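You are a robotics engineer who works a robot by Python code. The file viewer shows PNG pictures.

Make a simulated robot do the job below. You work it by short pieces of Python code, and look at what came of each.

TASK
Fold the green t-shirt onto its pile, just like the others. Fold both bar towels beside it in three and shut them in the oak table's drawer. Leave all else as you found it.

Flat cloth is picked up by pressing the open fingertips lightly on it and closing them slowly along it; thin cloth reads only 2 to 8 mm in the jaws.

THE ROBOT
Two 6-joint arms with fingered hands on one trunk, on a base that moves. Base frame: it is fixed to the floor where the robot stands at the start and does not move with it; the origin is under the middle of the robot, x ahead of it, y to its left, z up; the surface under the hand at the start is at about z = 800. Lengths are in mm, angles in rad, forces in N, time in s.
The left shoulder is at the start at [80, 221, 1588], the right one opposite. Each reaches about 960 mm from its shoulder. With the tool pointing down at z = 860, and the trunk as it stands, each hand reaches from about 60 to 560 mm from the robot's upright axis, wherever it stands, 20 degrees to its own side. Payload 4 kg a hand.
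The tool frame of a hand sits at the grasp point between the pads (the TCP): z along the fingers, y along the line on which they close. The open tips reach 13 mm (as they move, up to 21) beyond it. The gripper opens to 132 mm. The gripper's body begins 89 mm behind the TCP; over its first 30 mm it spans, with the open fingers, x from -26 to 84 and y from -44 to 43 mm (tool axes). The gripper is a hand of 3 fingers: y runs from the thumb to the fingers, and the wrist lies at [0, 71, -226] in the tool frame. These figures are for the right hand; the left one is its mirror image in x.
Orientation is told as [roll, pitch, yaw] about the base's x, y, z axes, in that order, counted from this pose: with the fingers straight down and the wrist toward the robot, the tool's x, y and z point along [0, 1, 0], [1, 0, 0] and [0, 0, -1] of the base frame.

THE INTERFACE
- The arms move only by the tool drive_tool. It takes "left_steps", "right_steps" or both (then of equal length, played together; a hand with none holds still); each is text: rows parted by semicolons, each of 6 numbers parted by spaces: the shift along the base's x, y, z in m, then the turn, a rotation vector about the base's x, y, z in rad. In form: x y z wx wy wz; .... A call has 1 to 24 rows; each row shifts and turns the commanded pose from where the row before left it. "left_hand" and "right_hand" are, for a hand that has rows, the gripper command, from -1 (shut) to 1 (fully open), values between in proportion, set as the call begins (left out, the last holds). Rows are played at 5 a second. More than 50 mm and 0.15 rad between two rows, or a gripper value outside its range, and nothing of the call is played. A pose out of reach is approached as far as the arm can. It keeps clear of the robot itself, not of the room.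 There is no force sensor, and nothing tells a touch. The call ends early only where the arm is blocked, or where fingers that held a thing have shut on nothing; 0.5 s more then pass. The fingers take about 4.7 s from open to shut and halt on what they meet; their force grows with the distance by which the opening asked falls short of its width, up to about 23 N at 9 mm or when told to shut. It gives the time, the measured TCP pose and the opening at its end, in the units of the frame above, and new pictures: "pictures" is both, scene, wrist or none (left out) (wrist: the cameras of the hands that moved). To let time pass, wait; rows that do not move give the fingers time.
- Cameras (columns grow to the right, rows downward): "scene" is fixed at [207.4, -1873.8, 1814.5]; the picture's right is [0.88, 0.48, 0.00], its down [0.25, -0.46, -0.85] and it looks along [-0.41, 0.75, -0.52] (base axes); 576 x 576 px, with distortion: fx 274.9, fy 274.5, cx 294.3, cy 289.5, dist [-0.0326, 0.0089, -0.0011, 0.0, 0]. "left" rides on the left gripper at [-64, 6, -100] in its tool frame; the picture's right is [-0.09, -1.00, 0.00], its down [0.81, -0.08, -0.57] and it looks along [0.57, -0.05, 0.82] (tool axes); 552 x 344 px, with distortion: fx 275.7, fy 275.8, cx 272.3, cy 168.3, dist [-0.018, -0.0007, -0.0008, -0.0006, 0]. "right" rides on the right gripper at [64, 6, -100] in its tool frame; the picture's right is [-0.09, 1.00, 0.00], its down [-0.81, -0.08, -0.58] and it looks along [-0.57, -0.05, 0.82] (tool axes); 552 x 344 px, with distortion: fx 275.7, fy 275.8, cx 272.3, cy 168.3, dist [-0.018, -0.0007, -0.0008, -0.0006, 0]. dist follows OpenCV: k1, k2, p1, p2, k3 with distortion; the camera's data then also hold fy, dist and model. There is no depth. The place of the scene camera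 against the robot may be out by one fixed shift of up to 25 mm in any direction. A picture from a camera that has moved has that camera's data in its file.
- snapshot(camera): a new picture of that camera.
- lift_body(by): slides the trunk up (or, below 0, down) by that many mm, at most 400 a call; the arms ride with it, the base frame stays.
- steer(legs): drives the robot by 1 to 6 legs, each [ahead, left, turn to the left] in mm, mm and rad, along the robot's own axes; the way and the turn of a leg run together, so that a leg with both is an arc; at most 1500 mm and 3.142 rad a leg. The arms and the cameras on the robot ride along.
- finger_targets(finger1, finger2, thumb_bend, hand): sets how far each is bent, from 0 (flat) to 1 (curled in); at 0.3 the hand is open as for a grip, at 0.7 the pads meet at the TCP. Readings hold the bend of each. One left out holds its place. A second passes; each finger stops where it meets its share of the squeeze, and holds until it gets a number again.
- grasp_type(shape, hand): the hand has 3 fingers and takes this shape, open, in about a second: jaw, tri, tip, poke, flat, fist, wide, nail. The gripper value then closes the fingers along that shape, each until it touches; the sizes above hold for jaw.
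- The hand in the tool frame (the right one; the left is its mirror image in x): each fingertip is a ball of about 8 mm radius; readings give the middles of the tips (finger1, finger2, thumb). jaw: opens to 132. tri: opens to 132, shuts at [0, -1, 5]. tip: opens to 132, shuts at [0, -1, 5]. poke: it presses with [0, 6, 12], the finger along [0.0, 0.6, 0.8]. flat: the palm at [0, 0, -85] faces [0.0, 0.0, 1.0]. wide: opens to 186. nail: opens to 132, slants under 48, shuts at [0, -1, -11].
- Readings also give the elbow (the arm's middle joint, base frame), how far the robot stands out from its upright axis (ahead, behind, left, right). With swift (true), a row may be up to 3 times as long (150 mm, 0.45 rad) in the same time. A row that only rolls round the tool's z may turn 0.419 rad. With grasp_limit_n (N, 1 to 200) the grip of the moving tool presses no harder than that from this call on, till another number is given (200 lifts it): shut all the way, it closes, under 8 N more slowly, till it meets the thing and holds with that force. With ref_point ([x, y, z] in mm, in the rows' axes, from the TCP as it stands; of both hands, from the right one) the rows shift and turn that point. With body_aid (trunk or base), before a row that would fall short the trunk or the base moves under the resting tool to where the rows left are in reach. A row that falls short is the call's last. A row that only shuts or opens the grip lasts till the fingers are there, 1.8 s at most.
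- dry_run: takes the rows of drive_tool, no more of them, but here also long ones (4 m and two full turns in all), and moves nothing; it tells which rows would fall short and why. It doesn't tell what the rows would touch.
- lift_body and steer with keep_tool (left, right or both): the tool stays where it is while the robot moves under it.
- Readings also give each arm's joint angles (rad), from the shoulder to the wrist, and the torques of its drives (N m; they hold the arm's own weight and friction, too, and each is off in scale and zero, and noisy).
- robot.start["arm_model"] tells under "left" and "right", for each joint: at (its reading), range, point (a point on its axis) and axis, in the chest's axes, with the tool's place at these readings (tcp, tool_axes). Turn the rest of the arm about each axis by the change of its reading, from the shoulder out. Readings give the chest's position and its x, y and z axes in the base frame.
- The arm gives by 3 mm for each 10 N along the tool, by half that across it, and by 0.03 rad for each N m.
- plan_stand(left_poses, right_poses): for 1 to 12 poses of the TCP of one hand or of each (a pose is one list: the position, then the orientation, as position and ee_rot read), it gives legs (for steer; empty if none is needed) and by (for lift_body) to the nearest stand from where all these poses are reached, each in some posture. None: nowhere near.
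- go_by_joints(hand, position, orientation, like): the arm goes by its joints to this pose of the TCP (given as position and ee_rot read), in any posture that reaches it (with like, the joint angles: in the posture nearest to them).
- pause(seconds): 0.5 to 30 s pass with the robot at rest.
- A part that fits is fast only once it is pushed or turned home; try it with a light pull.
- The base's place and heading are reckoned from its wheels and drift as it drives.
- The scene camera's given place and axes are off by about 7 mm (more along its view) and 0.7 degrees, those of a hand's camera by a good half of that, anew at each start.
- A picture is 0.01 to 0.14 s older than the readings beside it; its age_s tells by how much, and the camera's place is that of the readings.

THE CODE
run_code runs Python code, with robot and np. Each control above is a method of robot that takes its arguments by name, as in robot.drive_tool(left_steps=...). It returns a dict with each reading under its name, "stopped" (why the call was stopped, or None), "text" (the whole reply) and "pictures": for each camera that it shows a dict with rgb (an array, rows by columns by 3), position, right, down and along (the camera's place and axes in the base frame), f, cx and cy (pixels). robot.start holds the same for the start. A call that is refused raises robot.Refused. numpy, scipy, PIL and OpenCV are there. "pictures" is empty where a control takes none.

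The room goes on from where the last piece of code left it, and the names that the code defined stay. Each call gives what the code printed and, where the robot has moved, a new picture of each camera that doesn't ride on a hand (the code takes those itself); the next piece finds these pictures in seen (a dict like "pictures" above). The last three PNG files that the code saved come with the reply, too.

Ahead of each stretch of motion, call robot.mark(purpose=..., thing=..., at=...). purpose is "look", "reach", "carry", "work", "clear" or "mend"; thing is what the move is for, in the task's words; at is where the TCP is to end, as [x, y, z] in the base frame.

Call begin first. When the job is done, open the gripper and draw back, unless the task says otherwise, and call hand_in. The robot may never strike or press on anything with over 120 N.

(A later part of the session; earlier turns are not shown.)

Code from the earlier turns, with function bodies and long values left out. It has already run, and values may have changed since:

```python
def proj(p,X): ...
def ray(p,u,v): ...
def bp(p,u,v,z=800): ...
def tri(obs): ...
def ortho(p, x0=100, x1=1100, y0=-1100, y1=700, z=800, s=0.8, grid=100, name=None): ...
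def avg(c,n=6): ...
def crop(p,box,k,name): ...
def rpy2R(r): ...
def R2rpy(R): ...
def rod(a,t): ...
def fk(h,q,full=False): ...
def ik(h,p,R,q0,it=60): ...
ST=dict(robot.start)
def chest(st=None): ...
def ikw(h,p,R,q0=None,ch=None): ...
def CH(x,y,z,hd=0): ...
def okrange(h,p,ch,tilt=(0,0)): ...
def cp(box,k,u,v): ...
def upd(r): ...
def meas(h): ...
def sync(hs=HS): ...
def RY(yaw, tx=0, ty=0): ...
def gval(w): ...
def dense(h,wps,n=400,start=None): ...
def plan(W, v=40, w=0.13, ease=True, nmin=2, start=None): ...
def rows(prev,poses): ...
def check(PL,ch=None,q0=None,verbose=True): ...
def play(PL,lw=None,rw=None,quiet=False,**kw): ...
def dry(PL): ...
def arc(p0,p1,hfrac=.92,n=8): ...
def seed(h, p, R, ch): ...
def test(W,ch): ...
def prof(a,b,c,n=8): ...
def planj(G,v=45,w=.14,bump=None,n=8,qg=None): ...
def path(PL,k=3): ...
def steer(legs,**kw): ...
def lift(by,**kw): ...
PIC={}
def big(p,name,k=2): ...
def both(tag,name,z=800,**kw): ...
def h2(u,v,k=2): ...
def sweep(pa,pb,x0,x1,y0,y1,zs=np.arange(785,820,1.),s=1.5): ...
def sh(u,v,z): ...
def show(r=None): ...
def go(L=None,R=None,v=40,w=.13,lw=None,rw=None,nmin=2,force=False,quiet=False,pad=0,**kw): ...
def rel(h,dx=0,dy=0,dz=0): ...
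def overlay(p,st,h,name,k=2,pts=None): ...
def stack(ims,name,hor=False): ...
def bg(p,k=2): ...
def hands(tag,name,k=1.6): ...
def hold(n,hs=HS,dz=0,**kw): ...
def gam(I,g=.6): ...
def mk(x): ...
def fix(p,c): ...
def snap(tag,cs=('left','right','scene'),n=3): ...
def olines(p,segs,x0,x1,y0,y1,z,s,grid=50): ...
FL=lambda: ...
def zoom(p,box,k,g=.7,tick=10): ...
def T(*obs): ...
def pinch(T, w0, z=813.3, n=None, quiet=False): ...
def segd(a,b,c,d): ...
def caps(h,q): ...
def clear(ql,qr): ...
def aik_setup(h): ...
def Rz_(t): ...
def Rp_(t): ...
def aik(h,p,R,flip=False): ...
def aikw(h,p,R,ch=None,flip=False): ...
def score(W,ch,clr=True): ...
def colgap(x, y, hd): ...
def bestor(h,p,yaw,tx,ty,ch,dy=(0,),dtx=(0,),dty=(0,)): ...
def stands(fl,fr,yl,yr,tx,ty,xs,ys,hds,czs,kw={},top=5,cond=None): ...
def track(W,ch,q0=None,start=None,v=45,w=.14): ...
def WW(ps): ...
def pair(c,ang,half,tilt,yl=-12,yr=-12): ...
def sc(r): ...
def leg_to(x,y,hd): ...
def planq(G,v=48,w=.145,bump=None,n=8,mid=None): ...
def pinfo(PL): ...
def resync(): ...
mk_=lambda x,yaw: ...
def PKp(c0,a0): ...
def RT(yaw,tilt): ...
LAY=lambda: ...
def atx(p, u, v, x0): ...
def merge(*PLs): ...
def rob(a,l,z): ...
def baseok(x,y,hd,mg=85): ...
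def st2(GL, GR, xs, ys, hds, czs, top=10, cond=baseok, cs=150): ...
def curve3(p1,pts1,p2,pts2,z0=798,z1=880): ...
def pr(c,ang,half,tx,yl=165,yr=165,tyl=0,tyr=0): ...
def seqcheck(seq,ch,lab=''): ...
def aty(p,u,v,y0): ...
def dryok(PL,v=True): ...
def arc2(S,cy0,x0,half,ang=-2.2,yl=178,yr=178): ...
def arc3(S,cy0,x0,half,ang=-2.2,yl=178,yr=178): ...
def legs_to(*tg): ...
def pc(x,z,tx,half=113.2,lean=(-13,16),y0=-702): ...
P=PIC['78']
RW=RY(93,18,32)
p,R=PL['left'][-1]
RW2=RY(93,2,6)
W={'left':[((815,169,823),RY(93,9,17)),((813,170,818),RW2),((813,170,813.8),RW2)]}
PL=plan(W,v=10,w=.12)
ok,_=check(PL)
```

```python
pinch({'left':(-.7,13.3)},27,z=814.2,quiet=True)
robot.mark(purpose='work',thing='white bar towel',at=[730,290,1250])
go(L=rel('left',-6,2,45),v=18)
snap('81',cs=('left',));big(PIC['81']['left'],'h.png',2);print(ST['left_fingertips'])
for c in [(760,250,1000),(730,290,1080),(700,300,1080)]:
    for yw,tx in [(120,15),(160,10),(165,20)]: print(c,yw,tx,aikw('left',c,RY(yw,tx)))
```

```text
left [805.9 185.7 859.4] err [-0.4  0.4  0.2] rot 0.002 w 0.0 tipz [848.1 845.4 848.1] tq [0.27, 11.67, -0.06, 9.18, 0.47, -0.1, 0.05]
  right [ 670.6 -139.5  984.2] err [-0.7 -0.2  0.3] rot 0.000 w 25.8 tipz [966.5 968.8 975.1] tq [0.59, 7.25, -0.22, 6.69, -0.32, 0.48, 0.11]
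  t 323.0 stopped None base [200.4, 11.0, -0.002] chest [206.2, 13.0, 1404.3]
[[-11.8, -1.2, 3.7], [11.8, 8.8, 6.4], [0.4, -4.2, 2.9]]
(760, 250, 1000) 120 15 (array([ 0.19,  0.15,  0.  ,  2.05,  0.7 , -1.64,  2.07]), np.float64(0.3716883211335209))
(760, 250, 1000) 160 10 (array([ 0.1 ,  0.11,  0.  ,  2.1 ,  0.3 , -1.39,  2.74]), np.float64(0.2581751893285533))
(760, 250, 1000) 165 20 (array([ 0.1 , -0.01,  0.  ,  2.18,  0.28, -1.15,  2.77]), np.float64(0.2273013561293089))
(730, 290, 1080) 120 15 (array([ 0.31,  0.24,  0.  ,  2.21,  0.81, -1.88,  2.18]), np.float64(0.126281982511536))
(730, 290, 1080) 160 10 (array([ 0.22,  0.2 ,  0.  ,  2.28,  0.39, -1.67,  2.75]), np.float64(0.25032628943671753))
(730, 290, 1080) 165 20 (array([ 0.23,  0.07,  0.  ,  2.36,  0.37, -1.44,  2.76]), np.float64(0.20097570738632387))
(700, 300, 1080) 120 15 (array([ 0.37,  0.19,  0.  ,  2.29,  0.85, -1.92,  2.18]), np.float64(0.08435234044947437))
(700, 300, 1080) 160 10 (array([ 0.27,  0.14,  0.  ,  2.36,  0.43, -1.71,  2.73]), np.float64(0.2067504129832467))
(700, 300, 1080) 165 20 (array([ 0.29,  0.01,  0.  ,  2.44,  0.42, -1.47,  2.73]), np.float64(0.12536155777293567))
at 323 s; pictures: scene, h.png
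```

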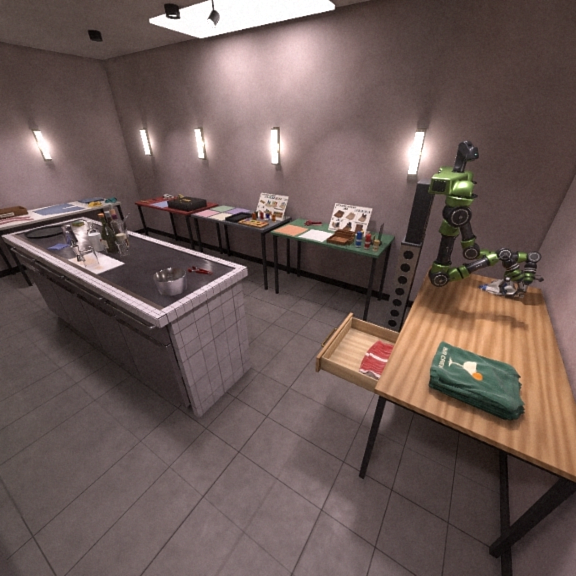

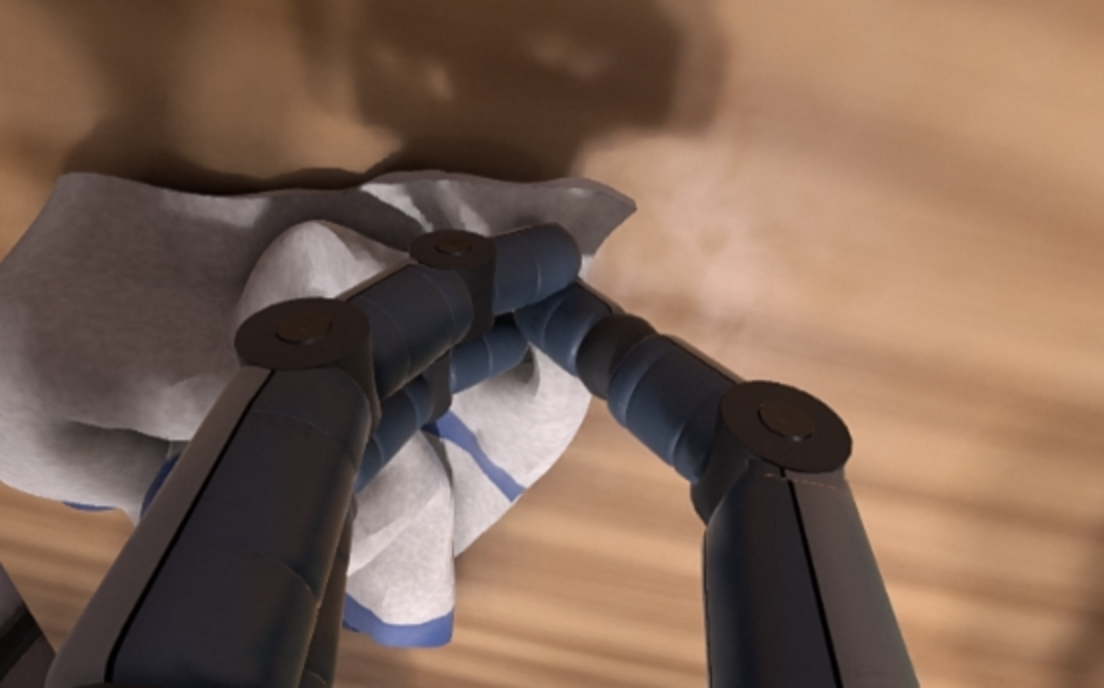

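```python
RLh=RY(162,10);RRh=RY(168,0,48)
W={'left':[((780,215,950),RY(120,8,3)),((735,290,1080),RLh)],'right':[((685,-100,935),RY(164,4,24)),((705,-10,880),RRh)]}
PL=plan(W,v=30,w=.13);ok,_=check(PL);pinfo(PL)
if ok and dryok(PL):
    play(PL,quiet=True)
    lift(178)
    snap('82');P=PIC['82'];hands('82','h.png',2);crop(P['scene'],(450,180,576,320),7,'c.png')
```

```text
left rows 12 worst 0.0mm 0.000rad @2 maxstep 0.12 margin 0.22 (6, 11) q [ 0.22  0.21  0.    2.27  0.36 -1.66  2.78]
  right rows 12 worst 0.0mm 0.000rad @4 maxstep 0.13 margin 0.29 (3, 0) q [-0.11 -0.07  0.    1.79  0.53 -0.95 -2.65]
clear 260 lowest body {'left': 920, 'right': 882} tcp zmin {'left': 867, 'right': 880} xmax {'left': 804, 'right': 705}
  left [ 734.6  290.6 1258.1] err [0. 0. 0.] rot 0.000 w 0.0 tipz [1245.3 1244.1 1249.4] tq [1.09, 9.03, -0.45, 8.14, 0.23, 0.5, 0.07]
  right [ 705.   -10.2 1058.1] err [0. 0. 0.] rot 0.000 w 25.8 tipz [1040.3 1058.  1043.8] tq [0.72, 8.49, -0.01, 7.67, 0.4, 0.38, 0.31]
  t 328.8 stopped None base [200.4, 11.0, -0.002] chest [206.3, 13.3, 1581.8]
at 329 s; pictures: scene, h.png, c.png
```

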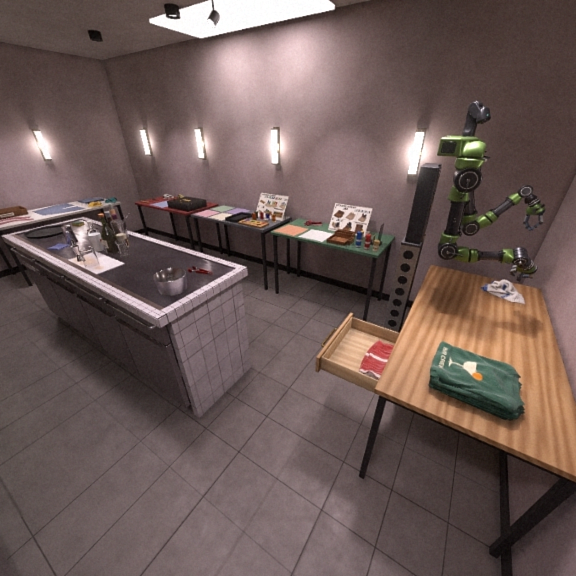

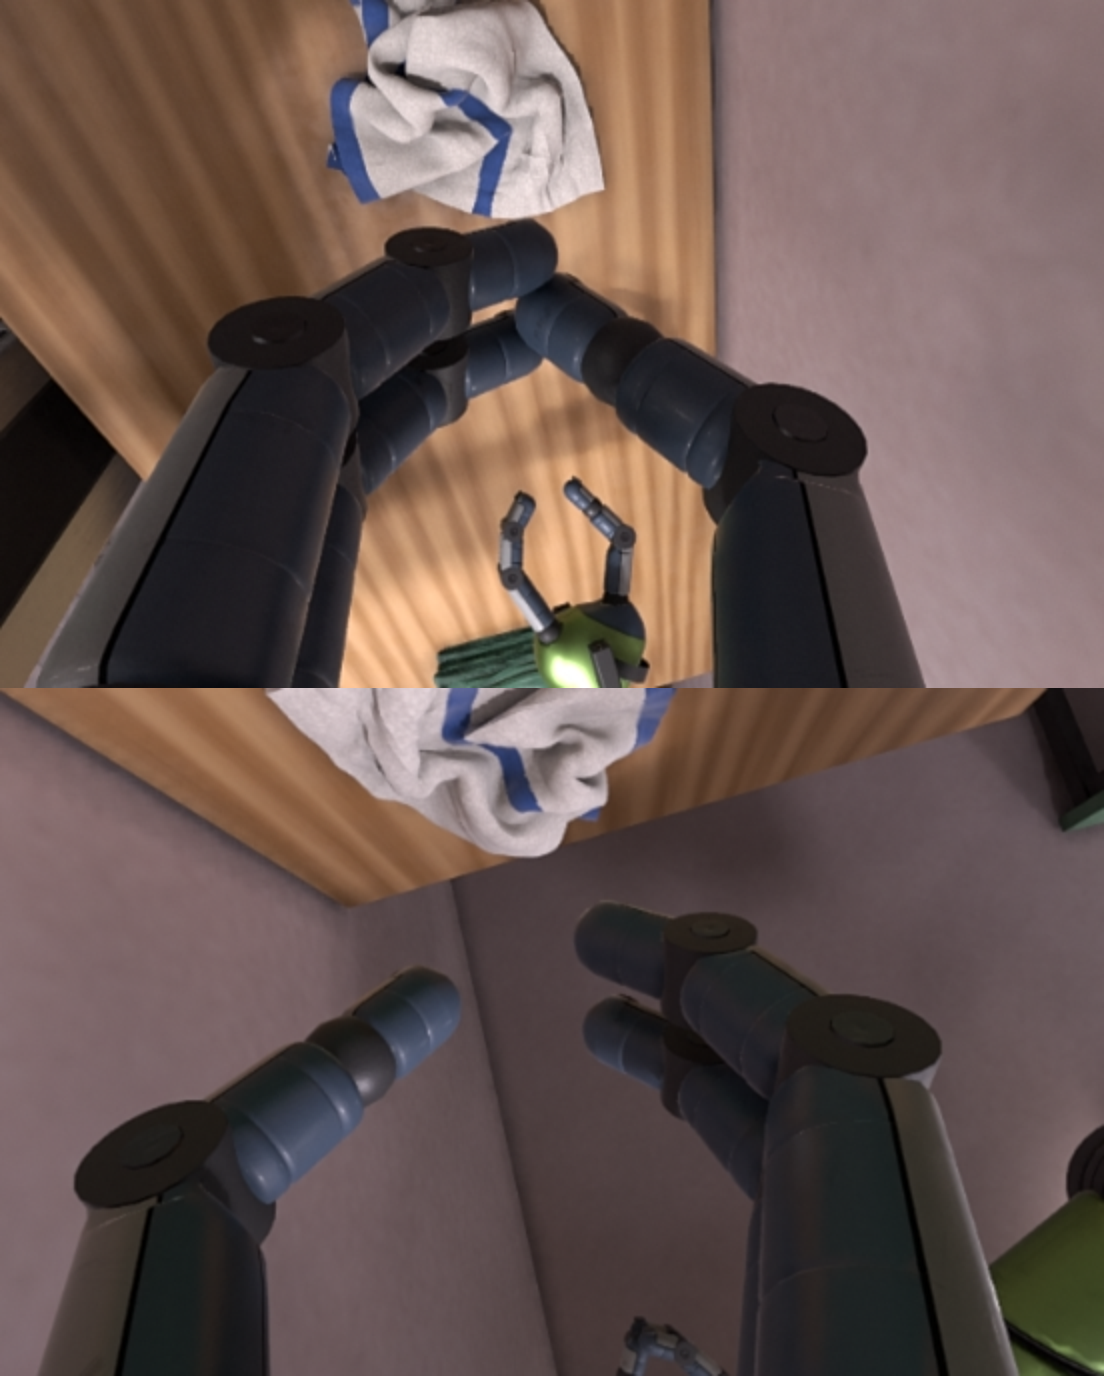

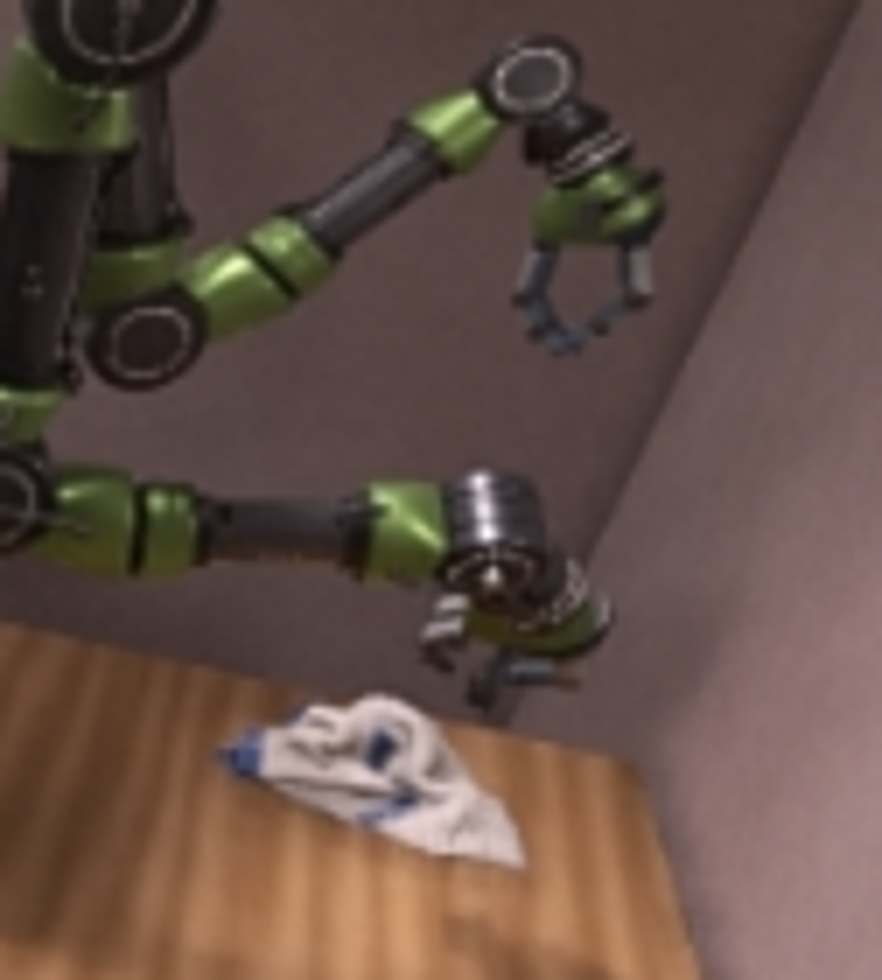

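```python
stack([ortho(P['left'],520,900,60,420,806,2.4,50),ortho(P['scene'],520,900,60,420,806,2.4,50)],'a.png',True)
stack([zoom(P['left'],(155,0,315,120),7)],'b.png',True)
print(T(('82','left',302,95),('82','scene',524.8,304)))
```

```text
(array([846.94, 139.2 , 806.53]), [array([-0.5, -0. ]), array([0.2, 0. ])])
at 329 s; pictures: a.png, b.png
```

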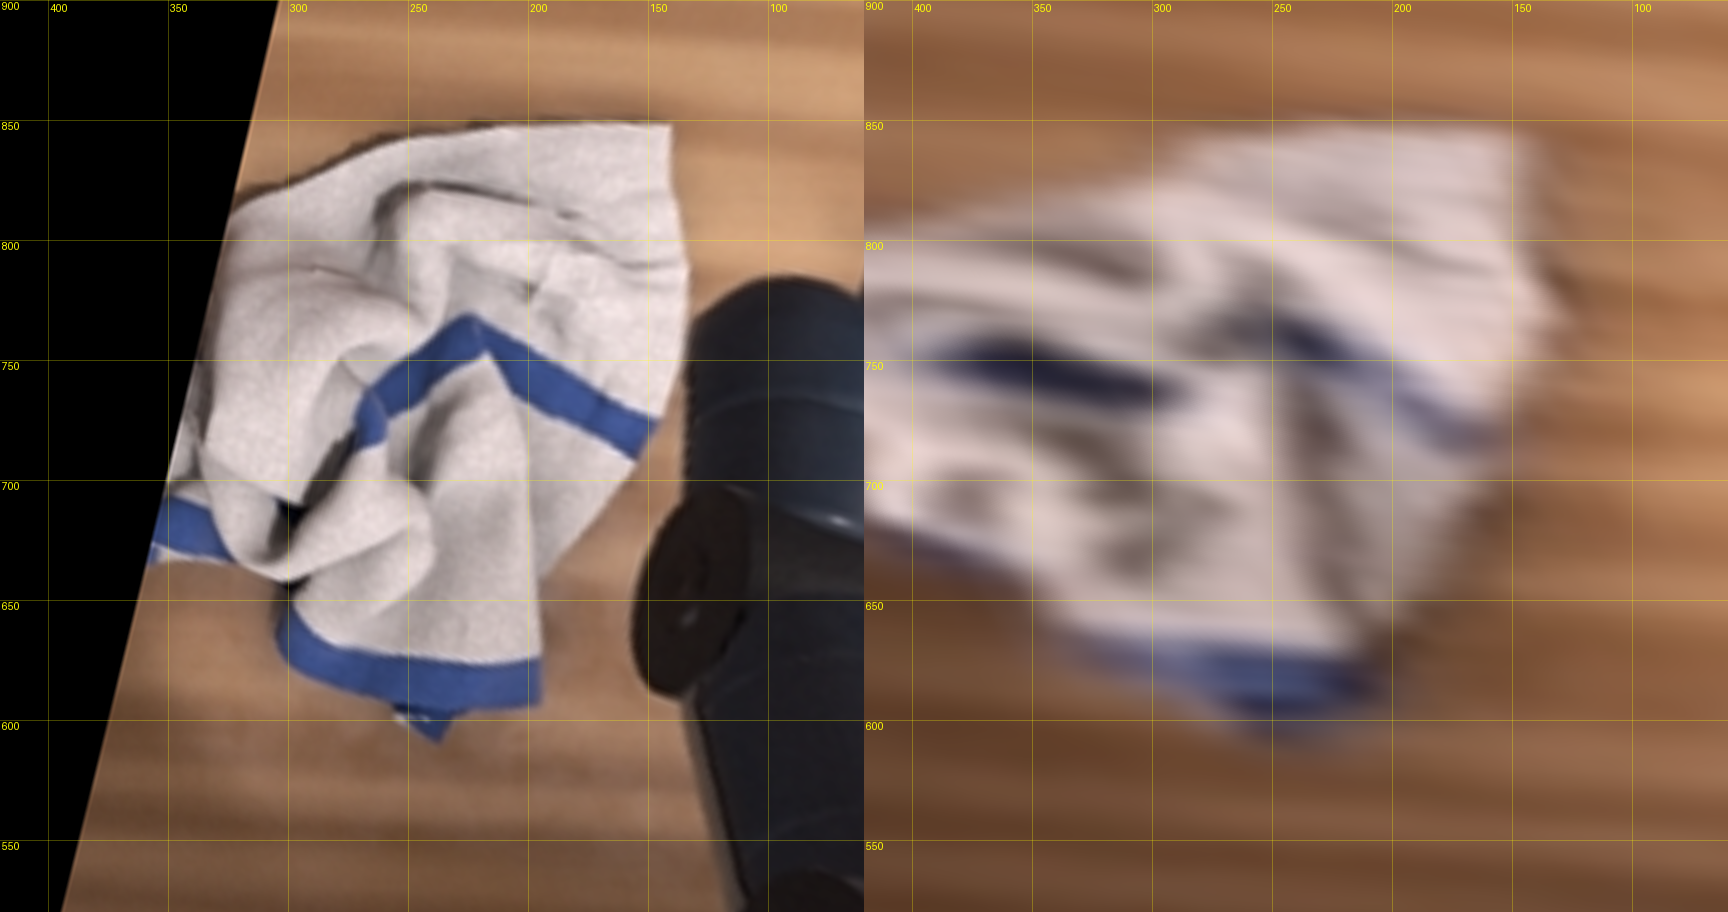

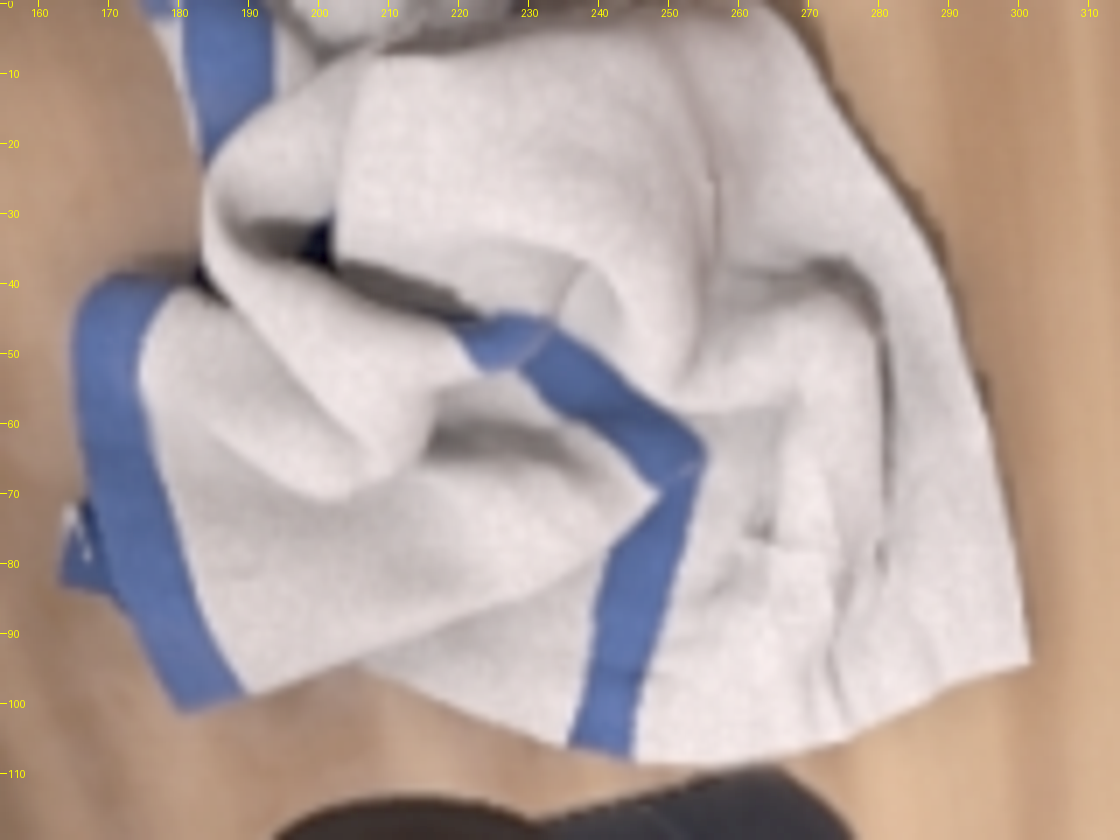

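```python
robot.mark(purpose='mend',thing='white bar towel',at=[827,166,816])
lift(-160)
RW3=RY(91,1,1.5)
PL=plan({'left':[((785,215,960),RY(122,12,0)),((822,168,875),RY(92,4,1.5))]},v=40,w=.145);ok,_=check(PL);pinfo(PL)
if ok and dryok(PL):
    play(PL,lw=31)
    snap('83',cs=('left',));P=PIC['83'];big(P['left'],'h.png',2)
    stack([ortho(P['left'],740,900,100,280,805,4,20)],'b.png',True)
```

```text
left [ 734.5  290.2 1098.6] err [0. 0. 0.] rot 0.000 w 0.3 tipz [1085.8 1084.3 1089.9] tq [0.83, 8.42, 0.03, 6.96, 0.16, 0.78, -0.02]
  right [704.2 -10.1 899. ] err [0. 0. 0.] rot 0.000 w 25.8 tipz [881.2 898.9 884.7] tq [1.16, 8.11, -0.14, 7.73, 0.54, 0.59, 0.21]
  t 331.4 stopped None base [200.4, 11.0, -0.002] chest [205.6, 13.2, 1422.2]
  left rows 11 worst 0.0mm 0.000rad @8 maxstep 0.14 margin 0.27 (6, 0) q [-0.01  0.39  0.    1.32  0.67 -1.6   1.65]
clear 146 lowest body {'left': 936, 'right': 903} tcp zmin {'left': 875} xmax {'left': 822}
  left [822.3 167.9 875. ] err [ 0.3 -0.1  0. ] rot 0.007 w 31.5 tipz [863.3 860.5 862.3] tq [0.86, 11.54, -0.32, 9.73, 0.55, -0.07, 0.06]
  right [704.4 -10.3 898.3] err [ 0.2 -0.2 -0.7] rot 0.000 w 25.8 tipz [880.5 898.2 884. ] tq [0.33, 8.79, -0.22, 7.35, 0.48, 0.49, 0.27]
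  t 334.6 stopped None base [200.4, 11.0, -0.002] chest [206.5, 12.9, 1422.2]
at 335 s; pictures: scene, h.png, b.png
```

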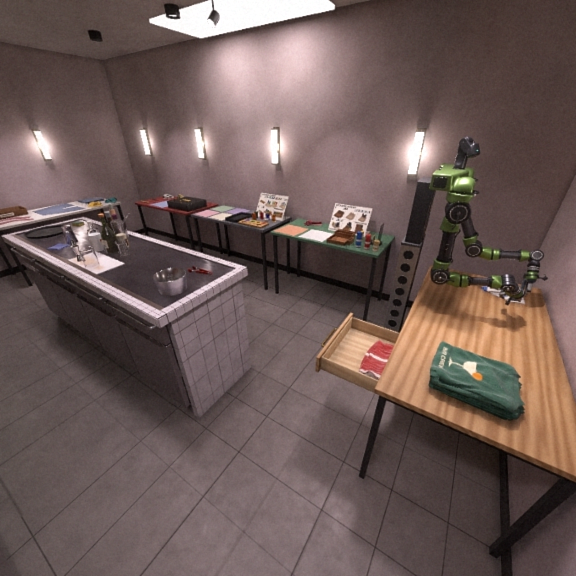

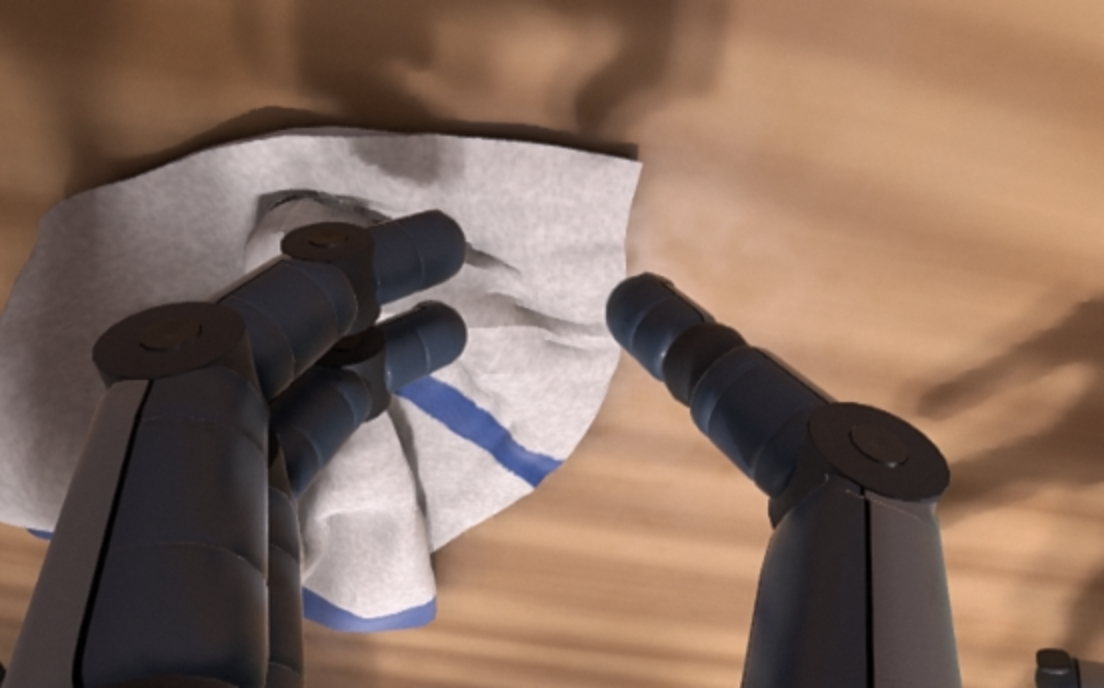

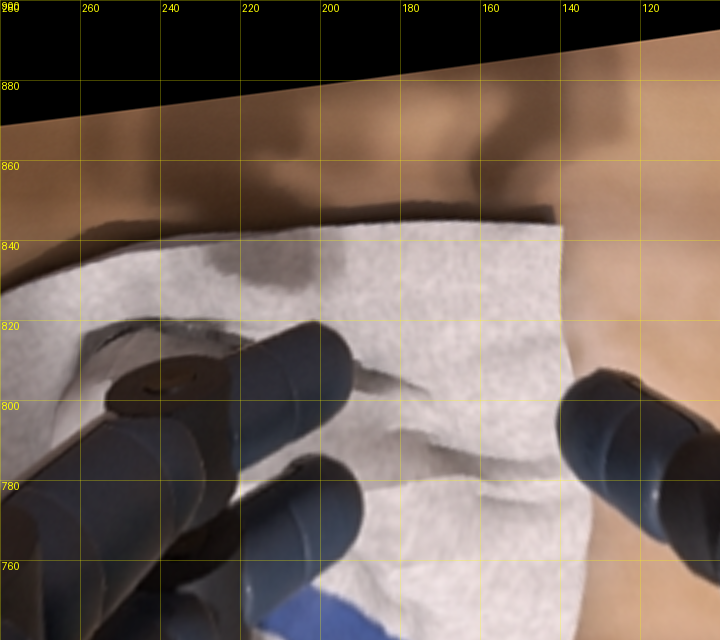

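```python
go(L=[((825.5,168,835),RW3),((825.5,168,815.3),RW3)],v=16)
pinch({'left':(-.3,14)},31,z=815.2,quiet=True)
go(L=rel('left',-8,4,50),v=18)
snap('84',cs=('left',));big(PIC['84']['left'],'h.png',2);print(ST['left_fingertips'],ST['left_bend'])
```

```text
left [825.  168.4 817. ] err [-0.5  0.4  1.7] rot 0.004 w 31.8 tipz [804.6 803.9 804.2] tq [0.81, 11.41, -0.28, 6.7, 0.25, 0.07, -0.13]
  right [703.6 -10.4 898.5] err [-0.6 -0.3 -0.5] rot 0.001 w 25.8 tipz [880.7 898.4 884.2] tq [0.64, 8.74, -0.24, 7.19, 0.54, 0.57, 0.25]
  t 336.1 stopped None base [200.4, 11.0, -0.002] chest [205.3, 12.7, 1422.3]
  left [815.8 186.6 864.5] err [-1.4  0.6 -0.7] rot 0.004 w 0.0 tipz [851.7 851.  852.4] tq [0.81, 12.24, -0.31, 9.34, 0.59, -0.36, 0.06]
  right [704.4 -10.3 898.4] err [ 0.2 -0.2 -0.6] rot 0.001 w 25.8 tipz [880.5 898.3 884.1] tq [0.7, 8.24, -0.07, 7.42, 0.45, 0.47, 0.29]
  t 339.6 stopped None base [200.4, 11.0, -0.002] chest [206.4, 13.1, 1422.2]
[[-12.5, 4.6, 5.1], [11.8, 3.8, 5.4], [1.1, -9.5, 3.8]] [0.71, 0.72, 0.69]
at 340 s; pictures: scene, h.png
```

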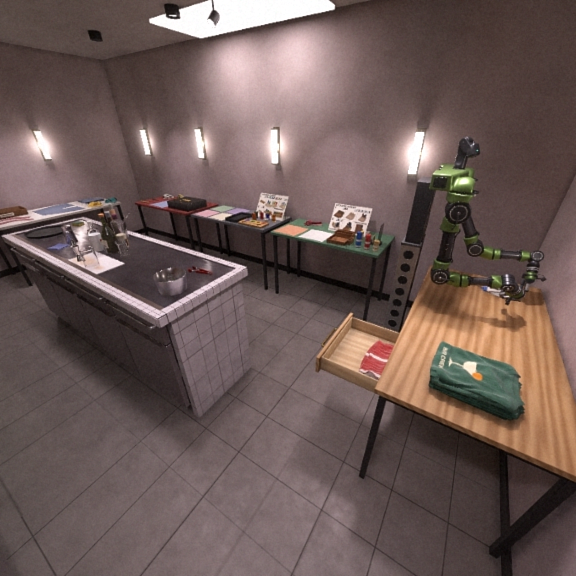

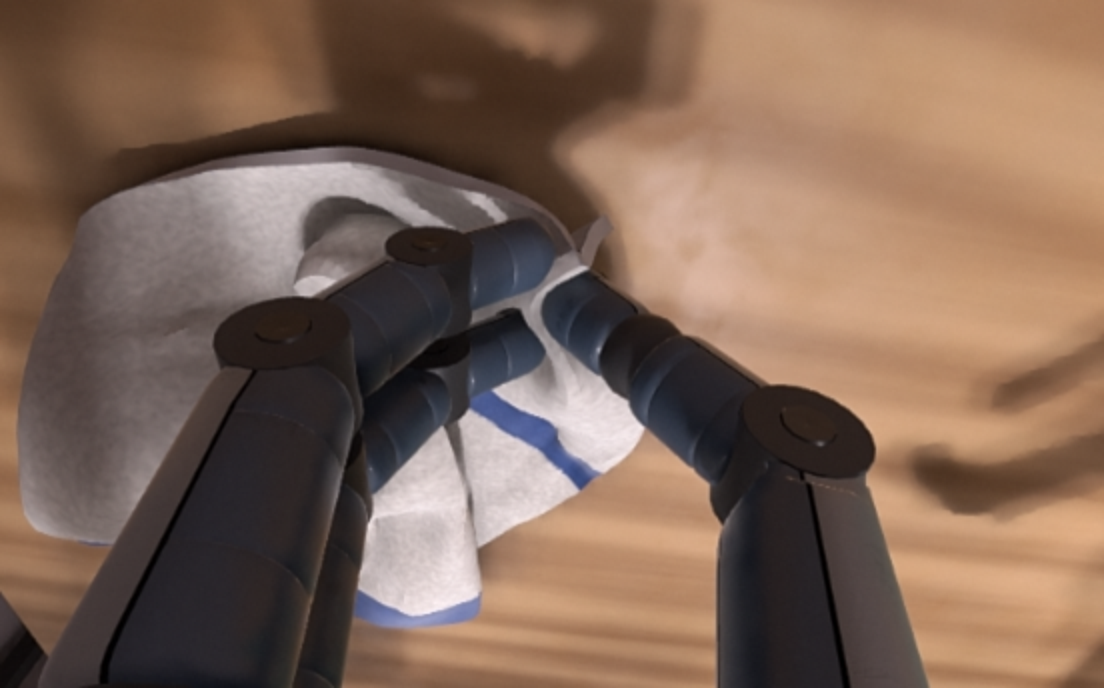

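```python
robot.mark(purpose='work',thing='white bar towel',at=[735,290,1255])
PL=plan({'left':[((790,215,960),RY(118,8,1)),((735,290,1095),RLh)]},v=28,w=.12);ok,_=check(PL);pinfo(PL)
if ok and dryok(PL):
    play(PL,quiet=True)
    print(ST['left_fingertips'])
    lift(160)
    snap('85');P=PIC['85'];hands('85','h.png',2);crop(P['scene'],(450,180,576,320),7,'c.png')
```

```text
left rows 13 worst 0.0mm 0.000rad @2 maxstep 0.13 margin 0.23 (6, 12) q [ 0.22  0.2   0.    2.26  0.36 -1.65  2.78]
clear 156 lowest body {'left': 927, 'right': 903} tcp zmin {'left': 873} xmax {'left': 815}
[[-12.2, 3.0, 4.9], [11.8, 3.8, 5.4], [0.0, -9.0, 4.5]]
  left [ 734.9  290.4 1253.8] err [0. 0. 0.] rot 0.000 w 0.0 tipz [1241.1 1239.3 1242.8] tq [1.11, 9.19, -0.21, 8.14, 0.24, 0.58, 0.11]
  right [ 705.    -9.7 1057.9] err [0. 0. 0.] rot 0.000 w 25.8 tipz [1040.1 1057.8 1043.6] tq [1.21, 7.67, -0.25, 7.7, 0.39, 0.37, 0.29]
  t 345.2 stopped None base [200.4, 11.0, -0.002] chest [206.5, 13.3, 1582.3]
at 347 s; pictures: scene, h.png, c.png
```

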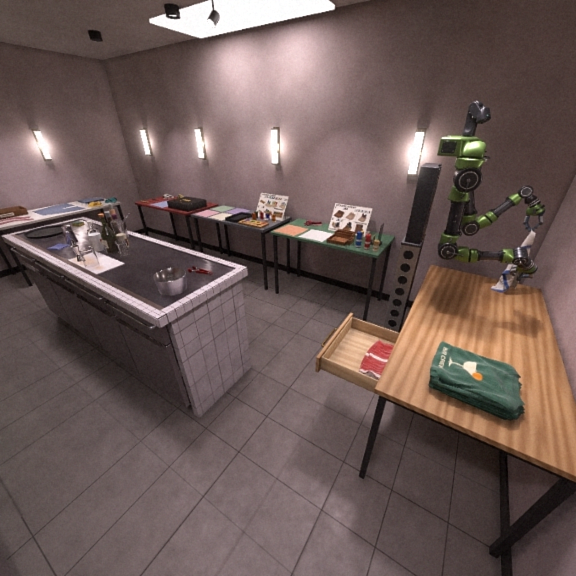

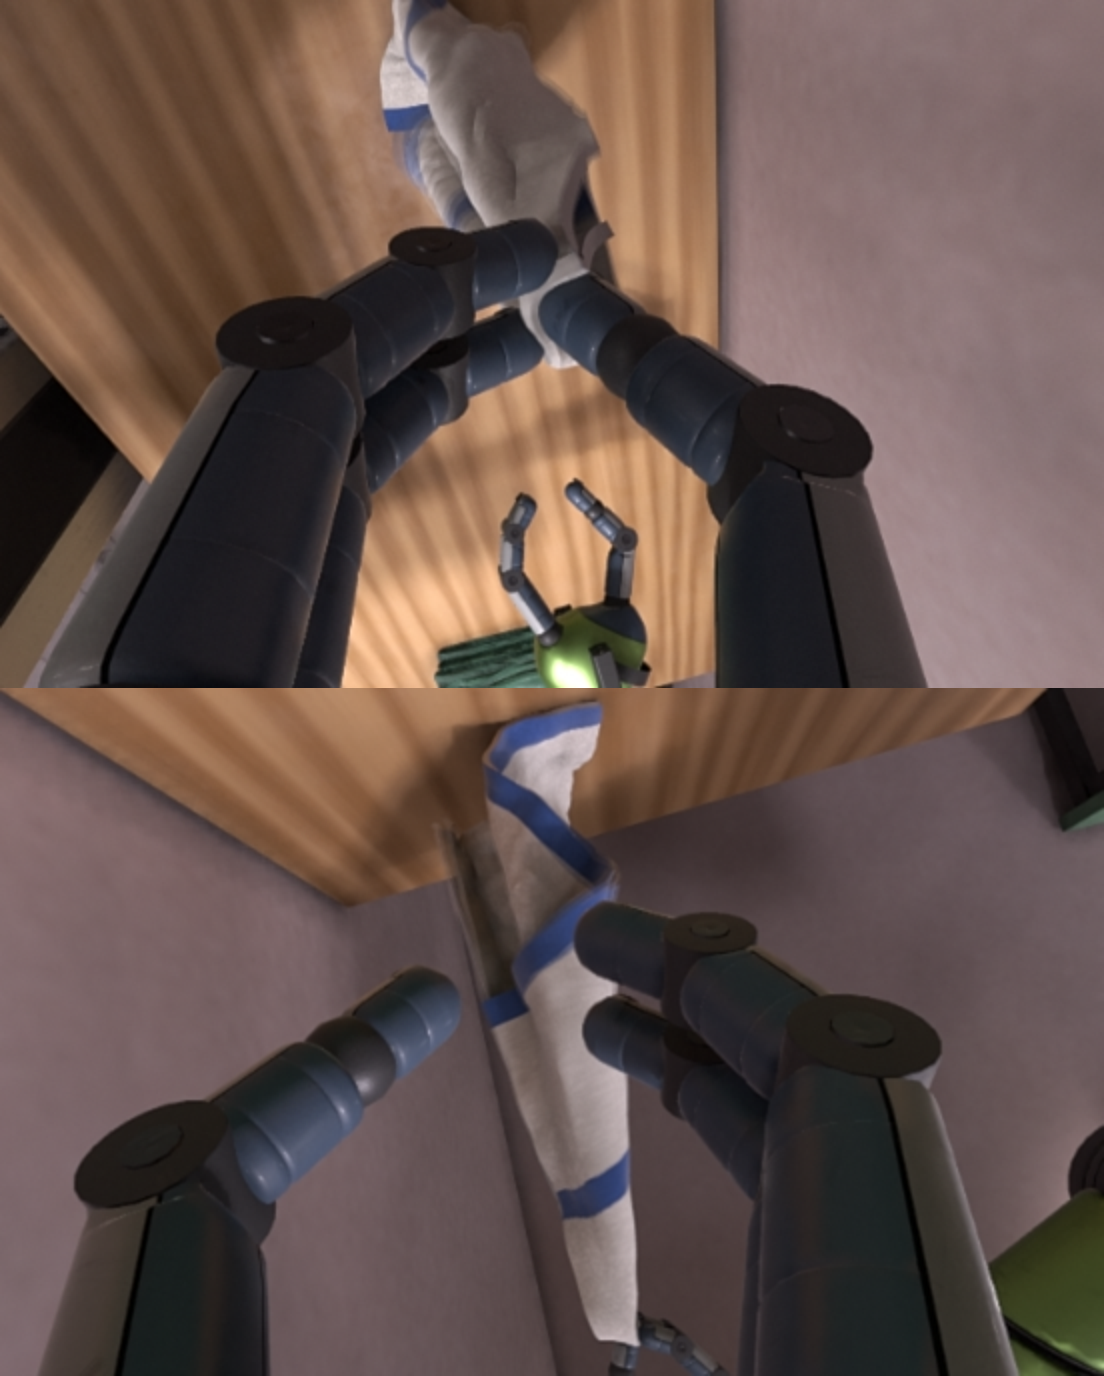

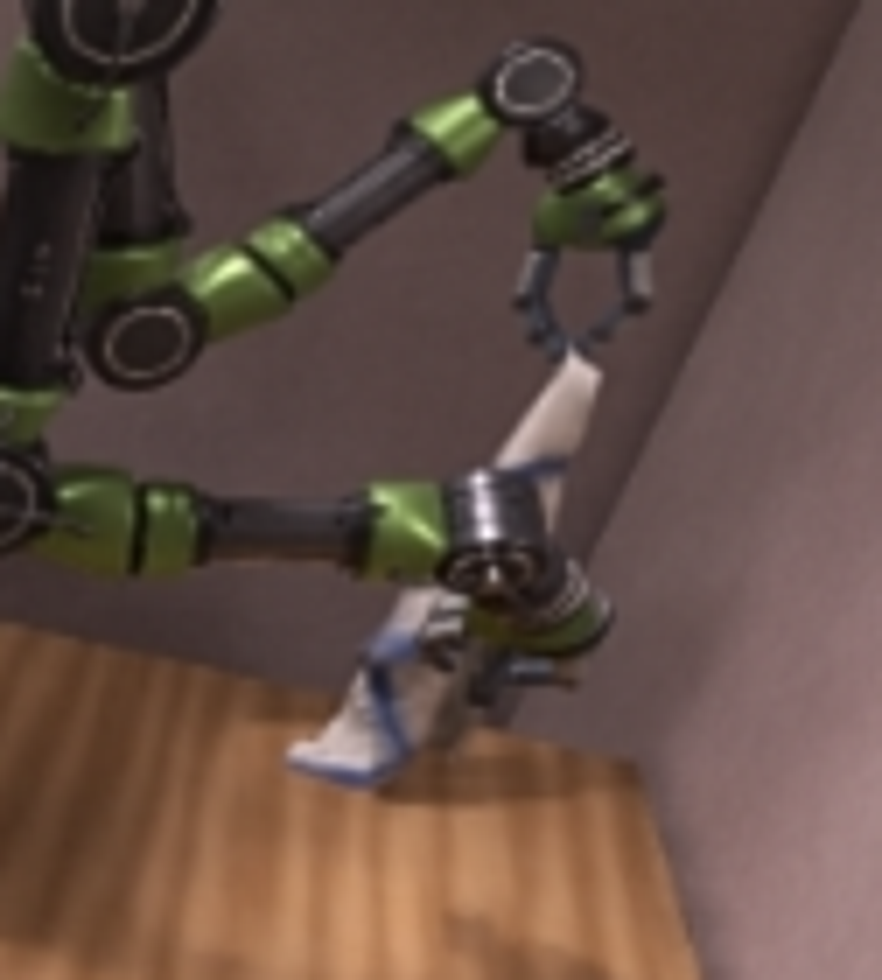

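```python
snap('86');P=PIC['86']
stack([zoom(P['right'],(195,0,345,344),3.4),zoom(P['left'],(170,0,330,200),5)],'a.png',True)
stack([zoom(P['scene'],(485,220,550,300),12)],'b.png',True)
```

```text
at 349 s; pictures: a.png, b.png
```

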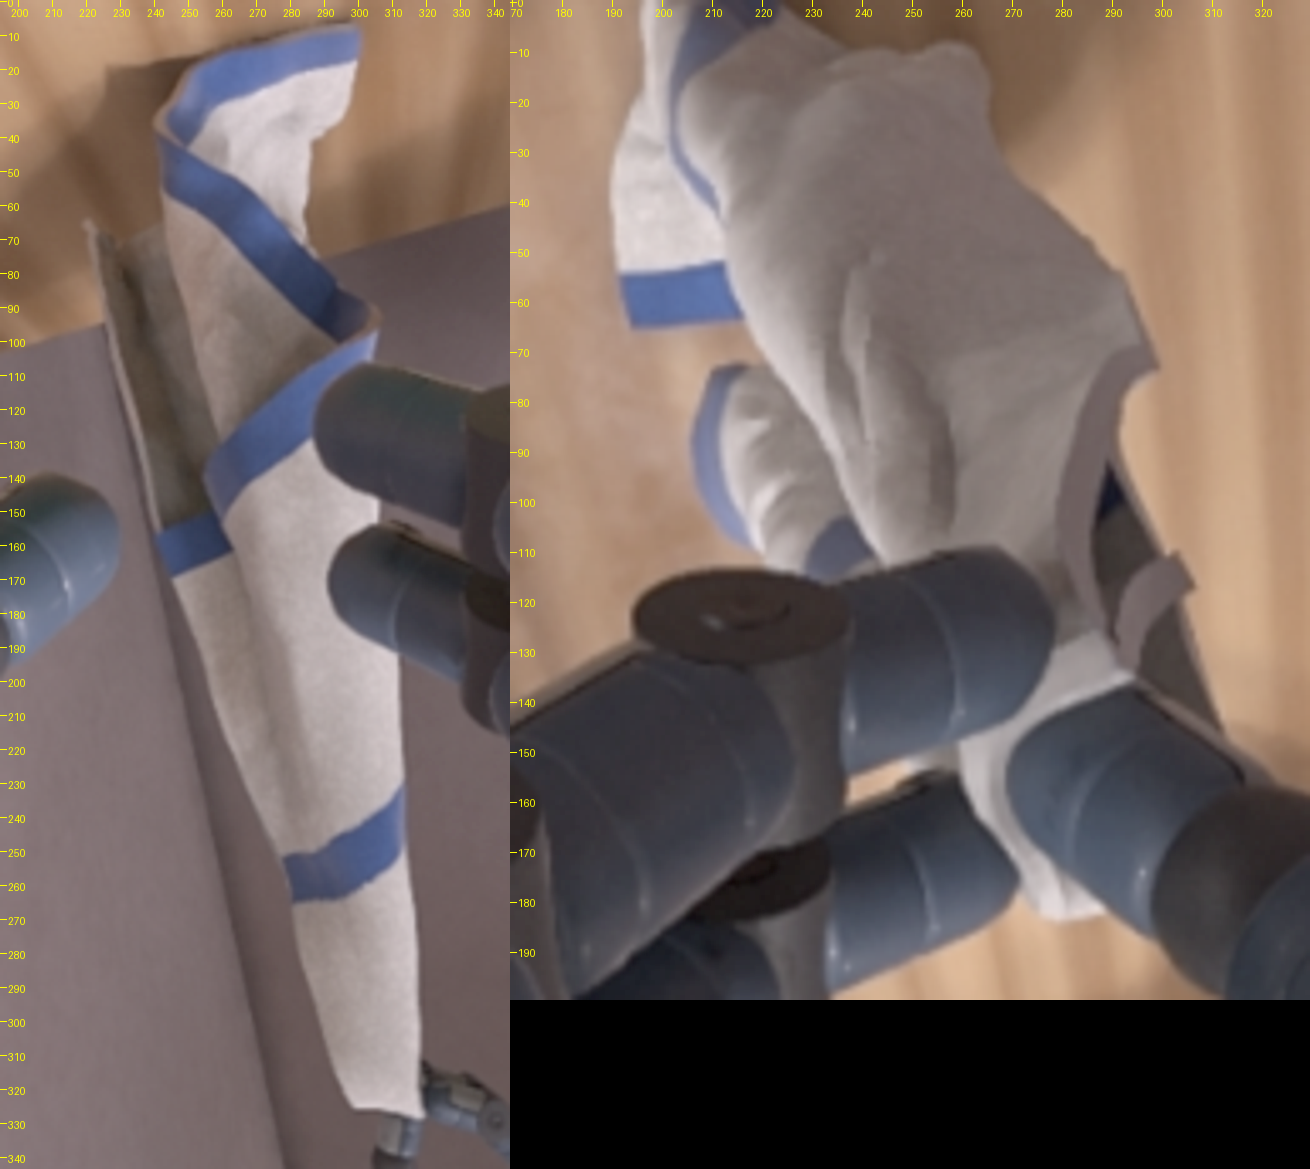

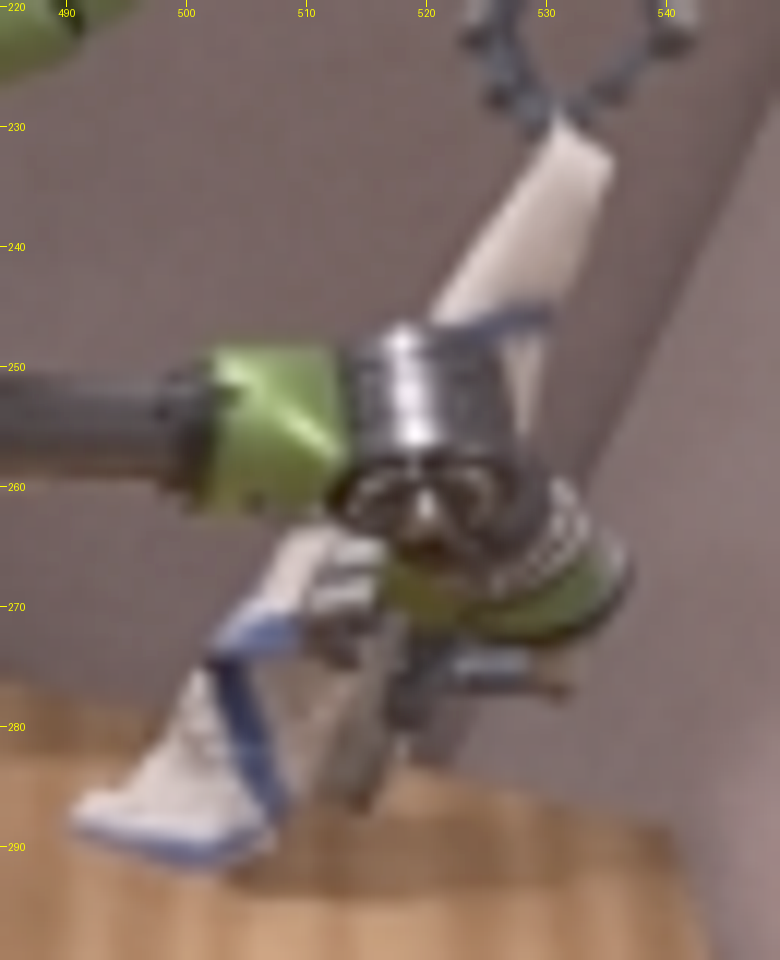

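```python
r=P['right'];l=P['left'];g=meas('left')[0]
def ray(p,u,v):
    a=np.array(p['position'],float);d=bp(p,u,v,a[2]-100)-a
    if d@np.array(p['along'])<0: d=-d
    return a,d/np.linalg.norm(d)
for nm,(u,v) in {'W1':(241,156),'edge band':(245,168.5),'edge stripe':(277,251),'flute':(255,138),'W4':(221,65)}.items():
    a,d=ray(r,u,v);print(nm)
    for y in (240,270,300,330):
        X=a+(y-a[1])/d[1]*d;print('    ',X.round(),'dist',round(np.linalg.norm(X-g)),'left px',np.ravel(proj(l,X))[:2].round(),'scene',np.ravel(proj(P['scene'],X))[:2].round())
print('front flute',T(('86','right',305,92),('86','left',212,73)),T(('86','right',305,92),('86','scene',501.5,274)))
print('W4',T(('86','right',221,65),('86','scene',515,287)))
print('kink',T(('86','right',298,325),('86','scene',535.5,233)))
```

```text
Traceback (most recent call last):
  File "code2", line 18, in bp
    d=ray(p,u,v); t=(z-p['position'][2])/d[2]; return p['position']+t*d
  File "code160", line 3, in ray
    a=np.array(p['position'],float);d=bp(p,u,v,a[2]-100)-a
                                      ~~^^^^^^^^^^^^^^^^
  File "code2", line 18, in bp
    d=ray(p,u,v); t=(z-p['position'][2])/d[2]; return p['position']+t*d
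  File "code160", line 3, in ray
    a=np.array(p['position'],float);d=bp(p,u,v,a[2]-100)-a
                                      ~~^^^^^^^^^^^^^^^^
RecursionError: maximum recursion depth exceeded
at 349 s; pictures: none, as the robot has not moved
```

```python
import linecache,re
src=''.join(linecache.getlines('code2'))
m=re.search(r'def ray\(.*?(?=\ndef |\Z)',src,re.S);print(m.group(0));exec(m.group(0))
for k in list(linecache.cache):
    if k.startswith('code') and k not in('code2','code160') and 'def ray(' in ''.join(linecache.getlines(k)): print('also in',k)
print(bp(P['left'],272,168,800))
for nm,(u,v) in {'W1':(241,156),'edge band':(245,168.5),'edge stripe':(277,251),'flute':(255,138),'W4':(221,65)}.items():
    a=np.array(r['position'],float);d=ray(r,u,v);print(nm)
    for y in (240,270,300,330):
        X=a+(y-a[1])/d[1]*d;print('    ',X.round(),'dist',round(np.linalg.norm(X-g)),'left px',np.ravel(proj(l,X))[:2].round(),'scene',np.ravel(proj(P['scene'],X))[:2].round())
print('front flute',T(('86','right',305,92),('86','left',212,73)),T(('86','right',305,92),('86','scene',501.5,274)))
print('W4',T(('86','right',221,65),('86','scene',515,287)))
print('kink',T(('86','right',298,325),('86','scene',535.5,233)))
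```

```text
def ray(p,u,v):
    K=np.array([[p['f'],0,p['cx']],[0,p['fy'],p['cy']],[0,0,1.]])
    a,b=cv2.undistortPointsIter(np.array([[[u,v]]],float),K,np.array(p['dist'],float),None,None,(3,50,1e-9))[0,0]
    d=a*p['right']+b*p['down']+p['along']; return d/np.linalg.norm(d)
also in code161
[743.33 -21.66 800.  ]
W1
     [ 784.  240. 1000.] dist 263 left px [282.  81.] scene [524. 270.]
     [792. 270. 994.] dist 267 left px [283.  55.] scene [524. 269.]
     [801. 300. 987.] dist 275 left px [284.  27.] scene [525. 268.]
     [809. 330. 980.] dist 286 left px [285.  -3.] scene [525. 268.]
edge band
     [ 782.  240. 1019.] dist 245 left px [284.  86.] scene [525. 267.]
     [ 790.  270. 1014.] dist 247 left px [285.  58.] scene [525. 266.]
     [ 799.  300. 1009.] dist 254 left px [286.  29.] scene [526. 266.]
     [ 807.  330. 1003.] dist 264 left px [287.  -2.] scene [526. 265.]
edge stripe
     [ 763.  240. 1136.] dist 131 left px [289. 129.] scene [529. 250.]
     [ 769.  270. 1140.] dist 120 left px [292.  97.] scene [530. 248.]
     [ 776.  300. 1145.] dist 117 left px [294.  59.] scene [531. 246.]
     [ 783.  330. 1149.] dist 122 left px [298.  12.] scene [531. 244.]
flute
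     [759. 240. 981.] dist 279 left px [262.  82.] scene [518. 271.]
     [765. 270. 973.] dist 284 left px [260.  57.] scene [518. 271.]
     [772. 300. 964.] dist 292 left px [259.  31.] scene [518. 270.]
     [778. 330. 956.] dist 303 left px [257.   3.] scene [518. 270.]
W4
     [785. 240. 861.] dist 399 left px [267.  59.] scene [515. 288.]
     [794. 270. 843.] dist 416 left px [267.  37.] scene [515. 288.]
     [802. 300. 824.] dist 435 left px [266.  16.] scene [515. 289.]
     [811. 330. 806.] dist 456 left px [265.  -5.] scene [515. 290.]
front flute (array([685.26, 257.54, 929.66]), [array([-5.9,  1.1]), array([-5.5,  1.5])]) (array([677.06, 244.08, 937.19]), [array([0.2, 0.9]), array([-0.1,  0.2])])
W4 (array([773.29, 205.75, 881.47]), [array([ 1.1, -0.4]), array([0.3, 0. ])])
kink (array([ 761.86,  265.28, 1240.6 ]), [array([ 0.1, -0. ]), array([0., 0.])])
at 349 s; pictures: none, as the robot has not moved
```

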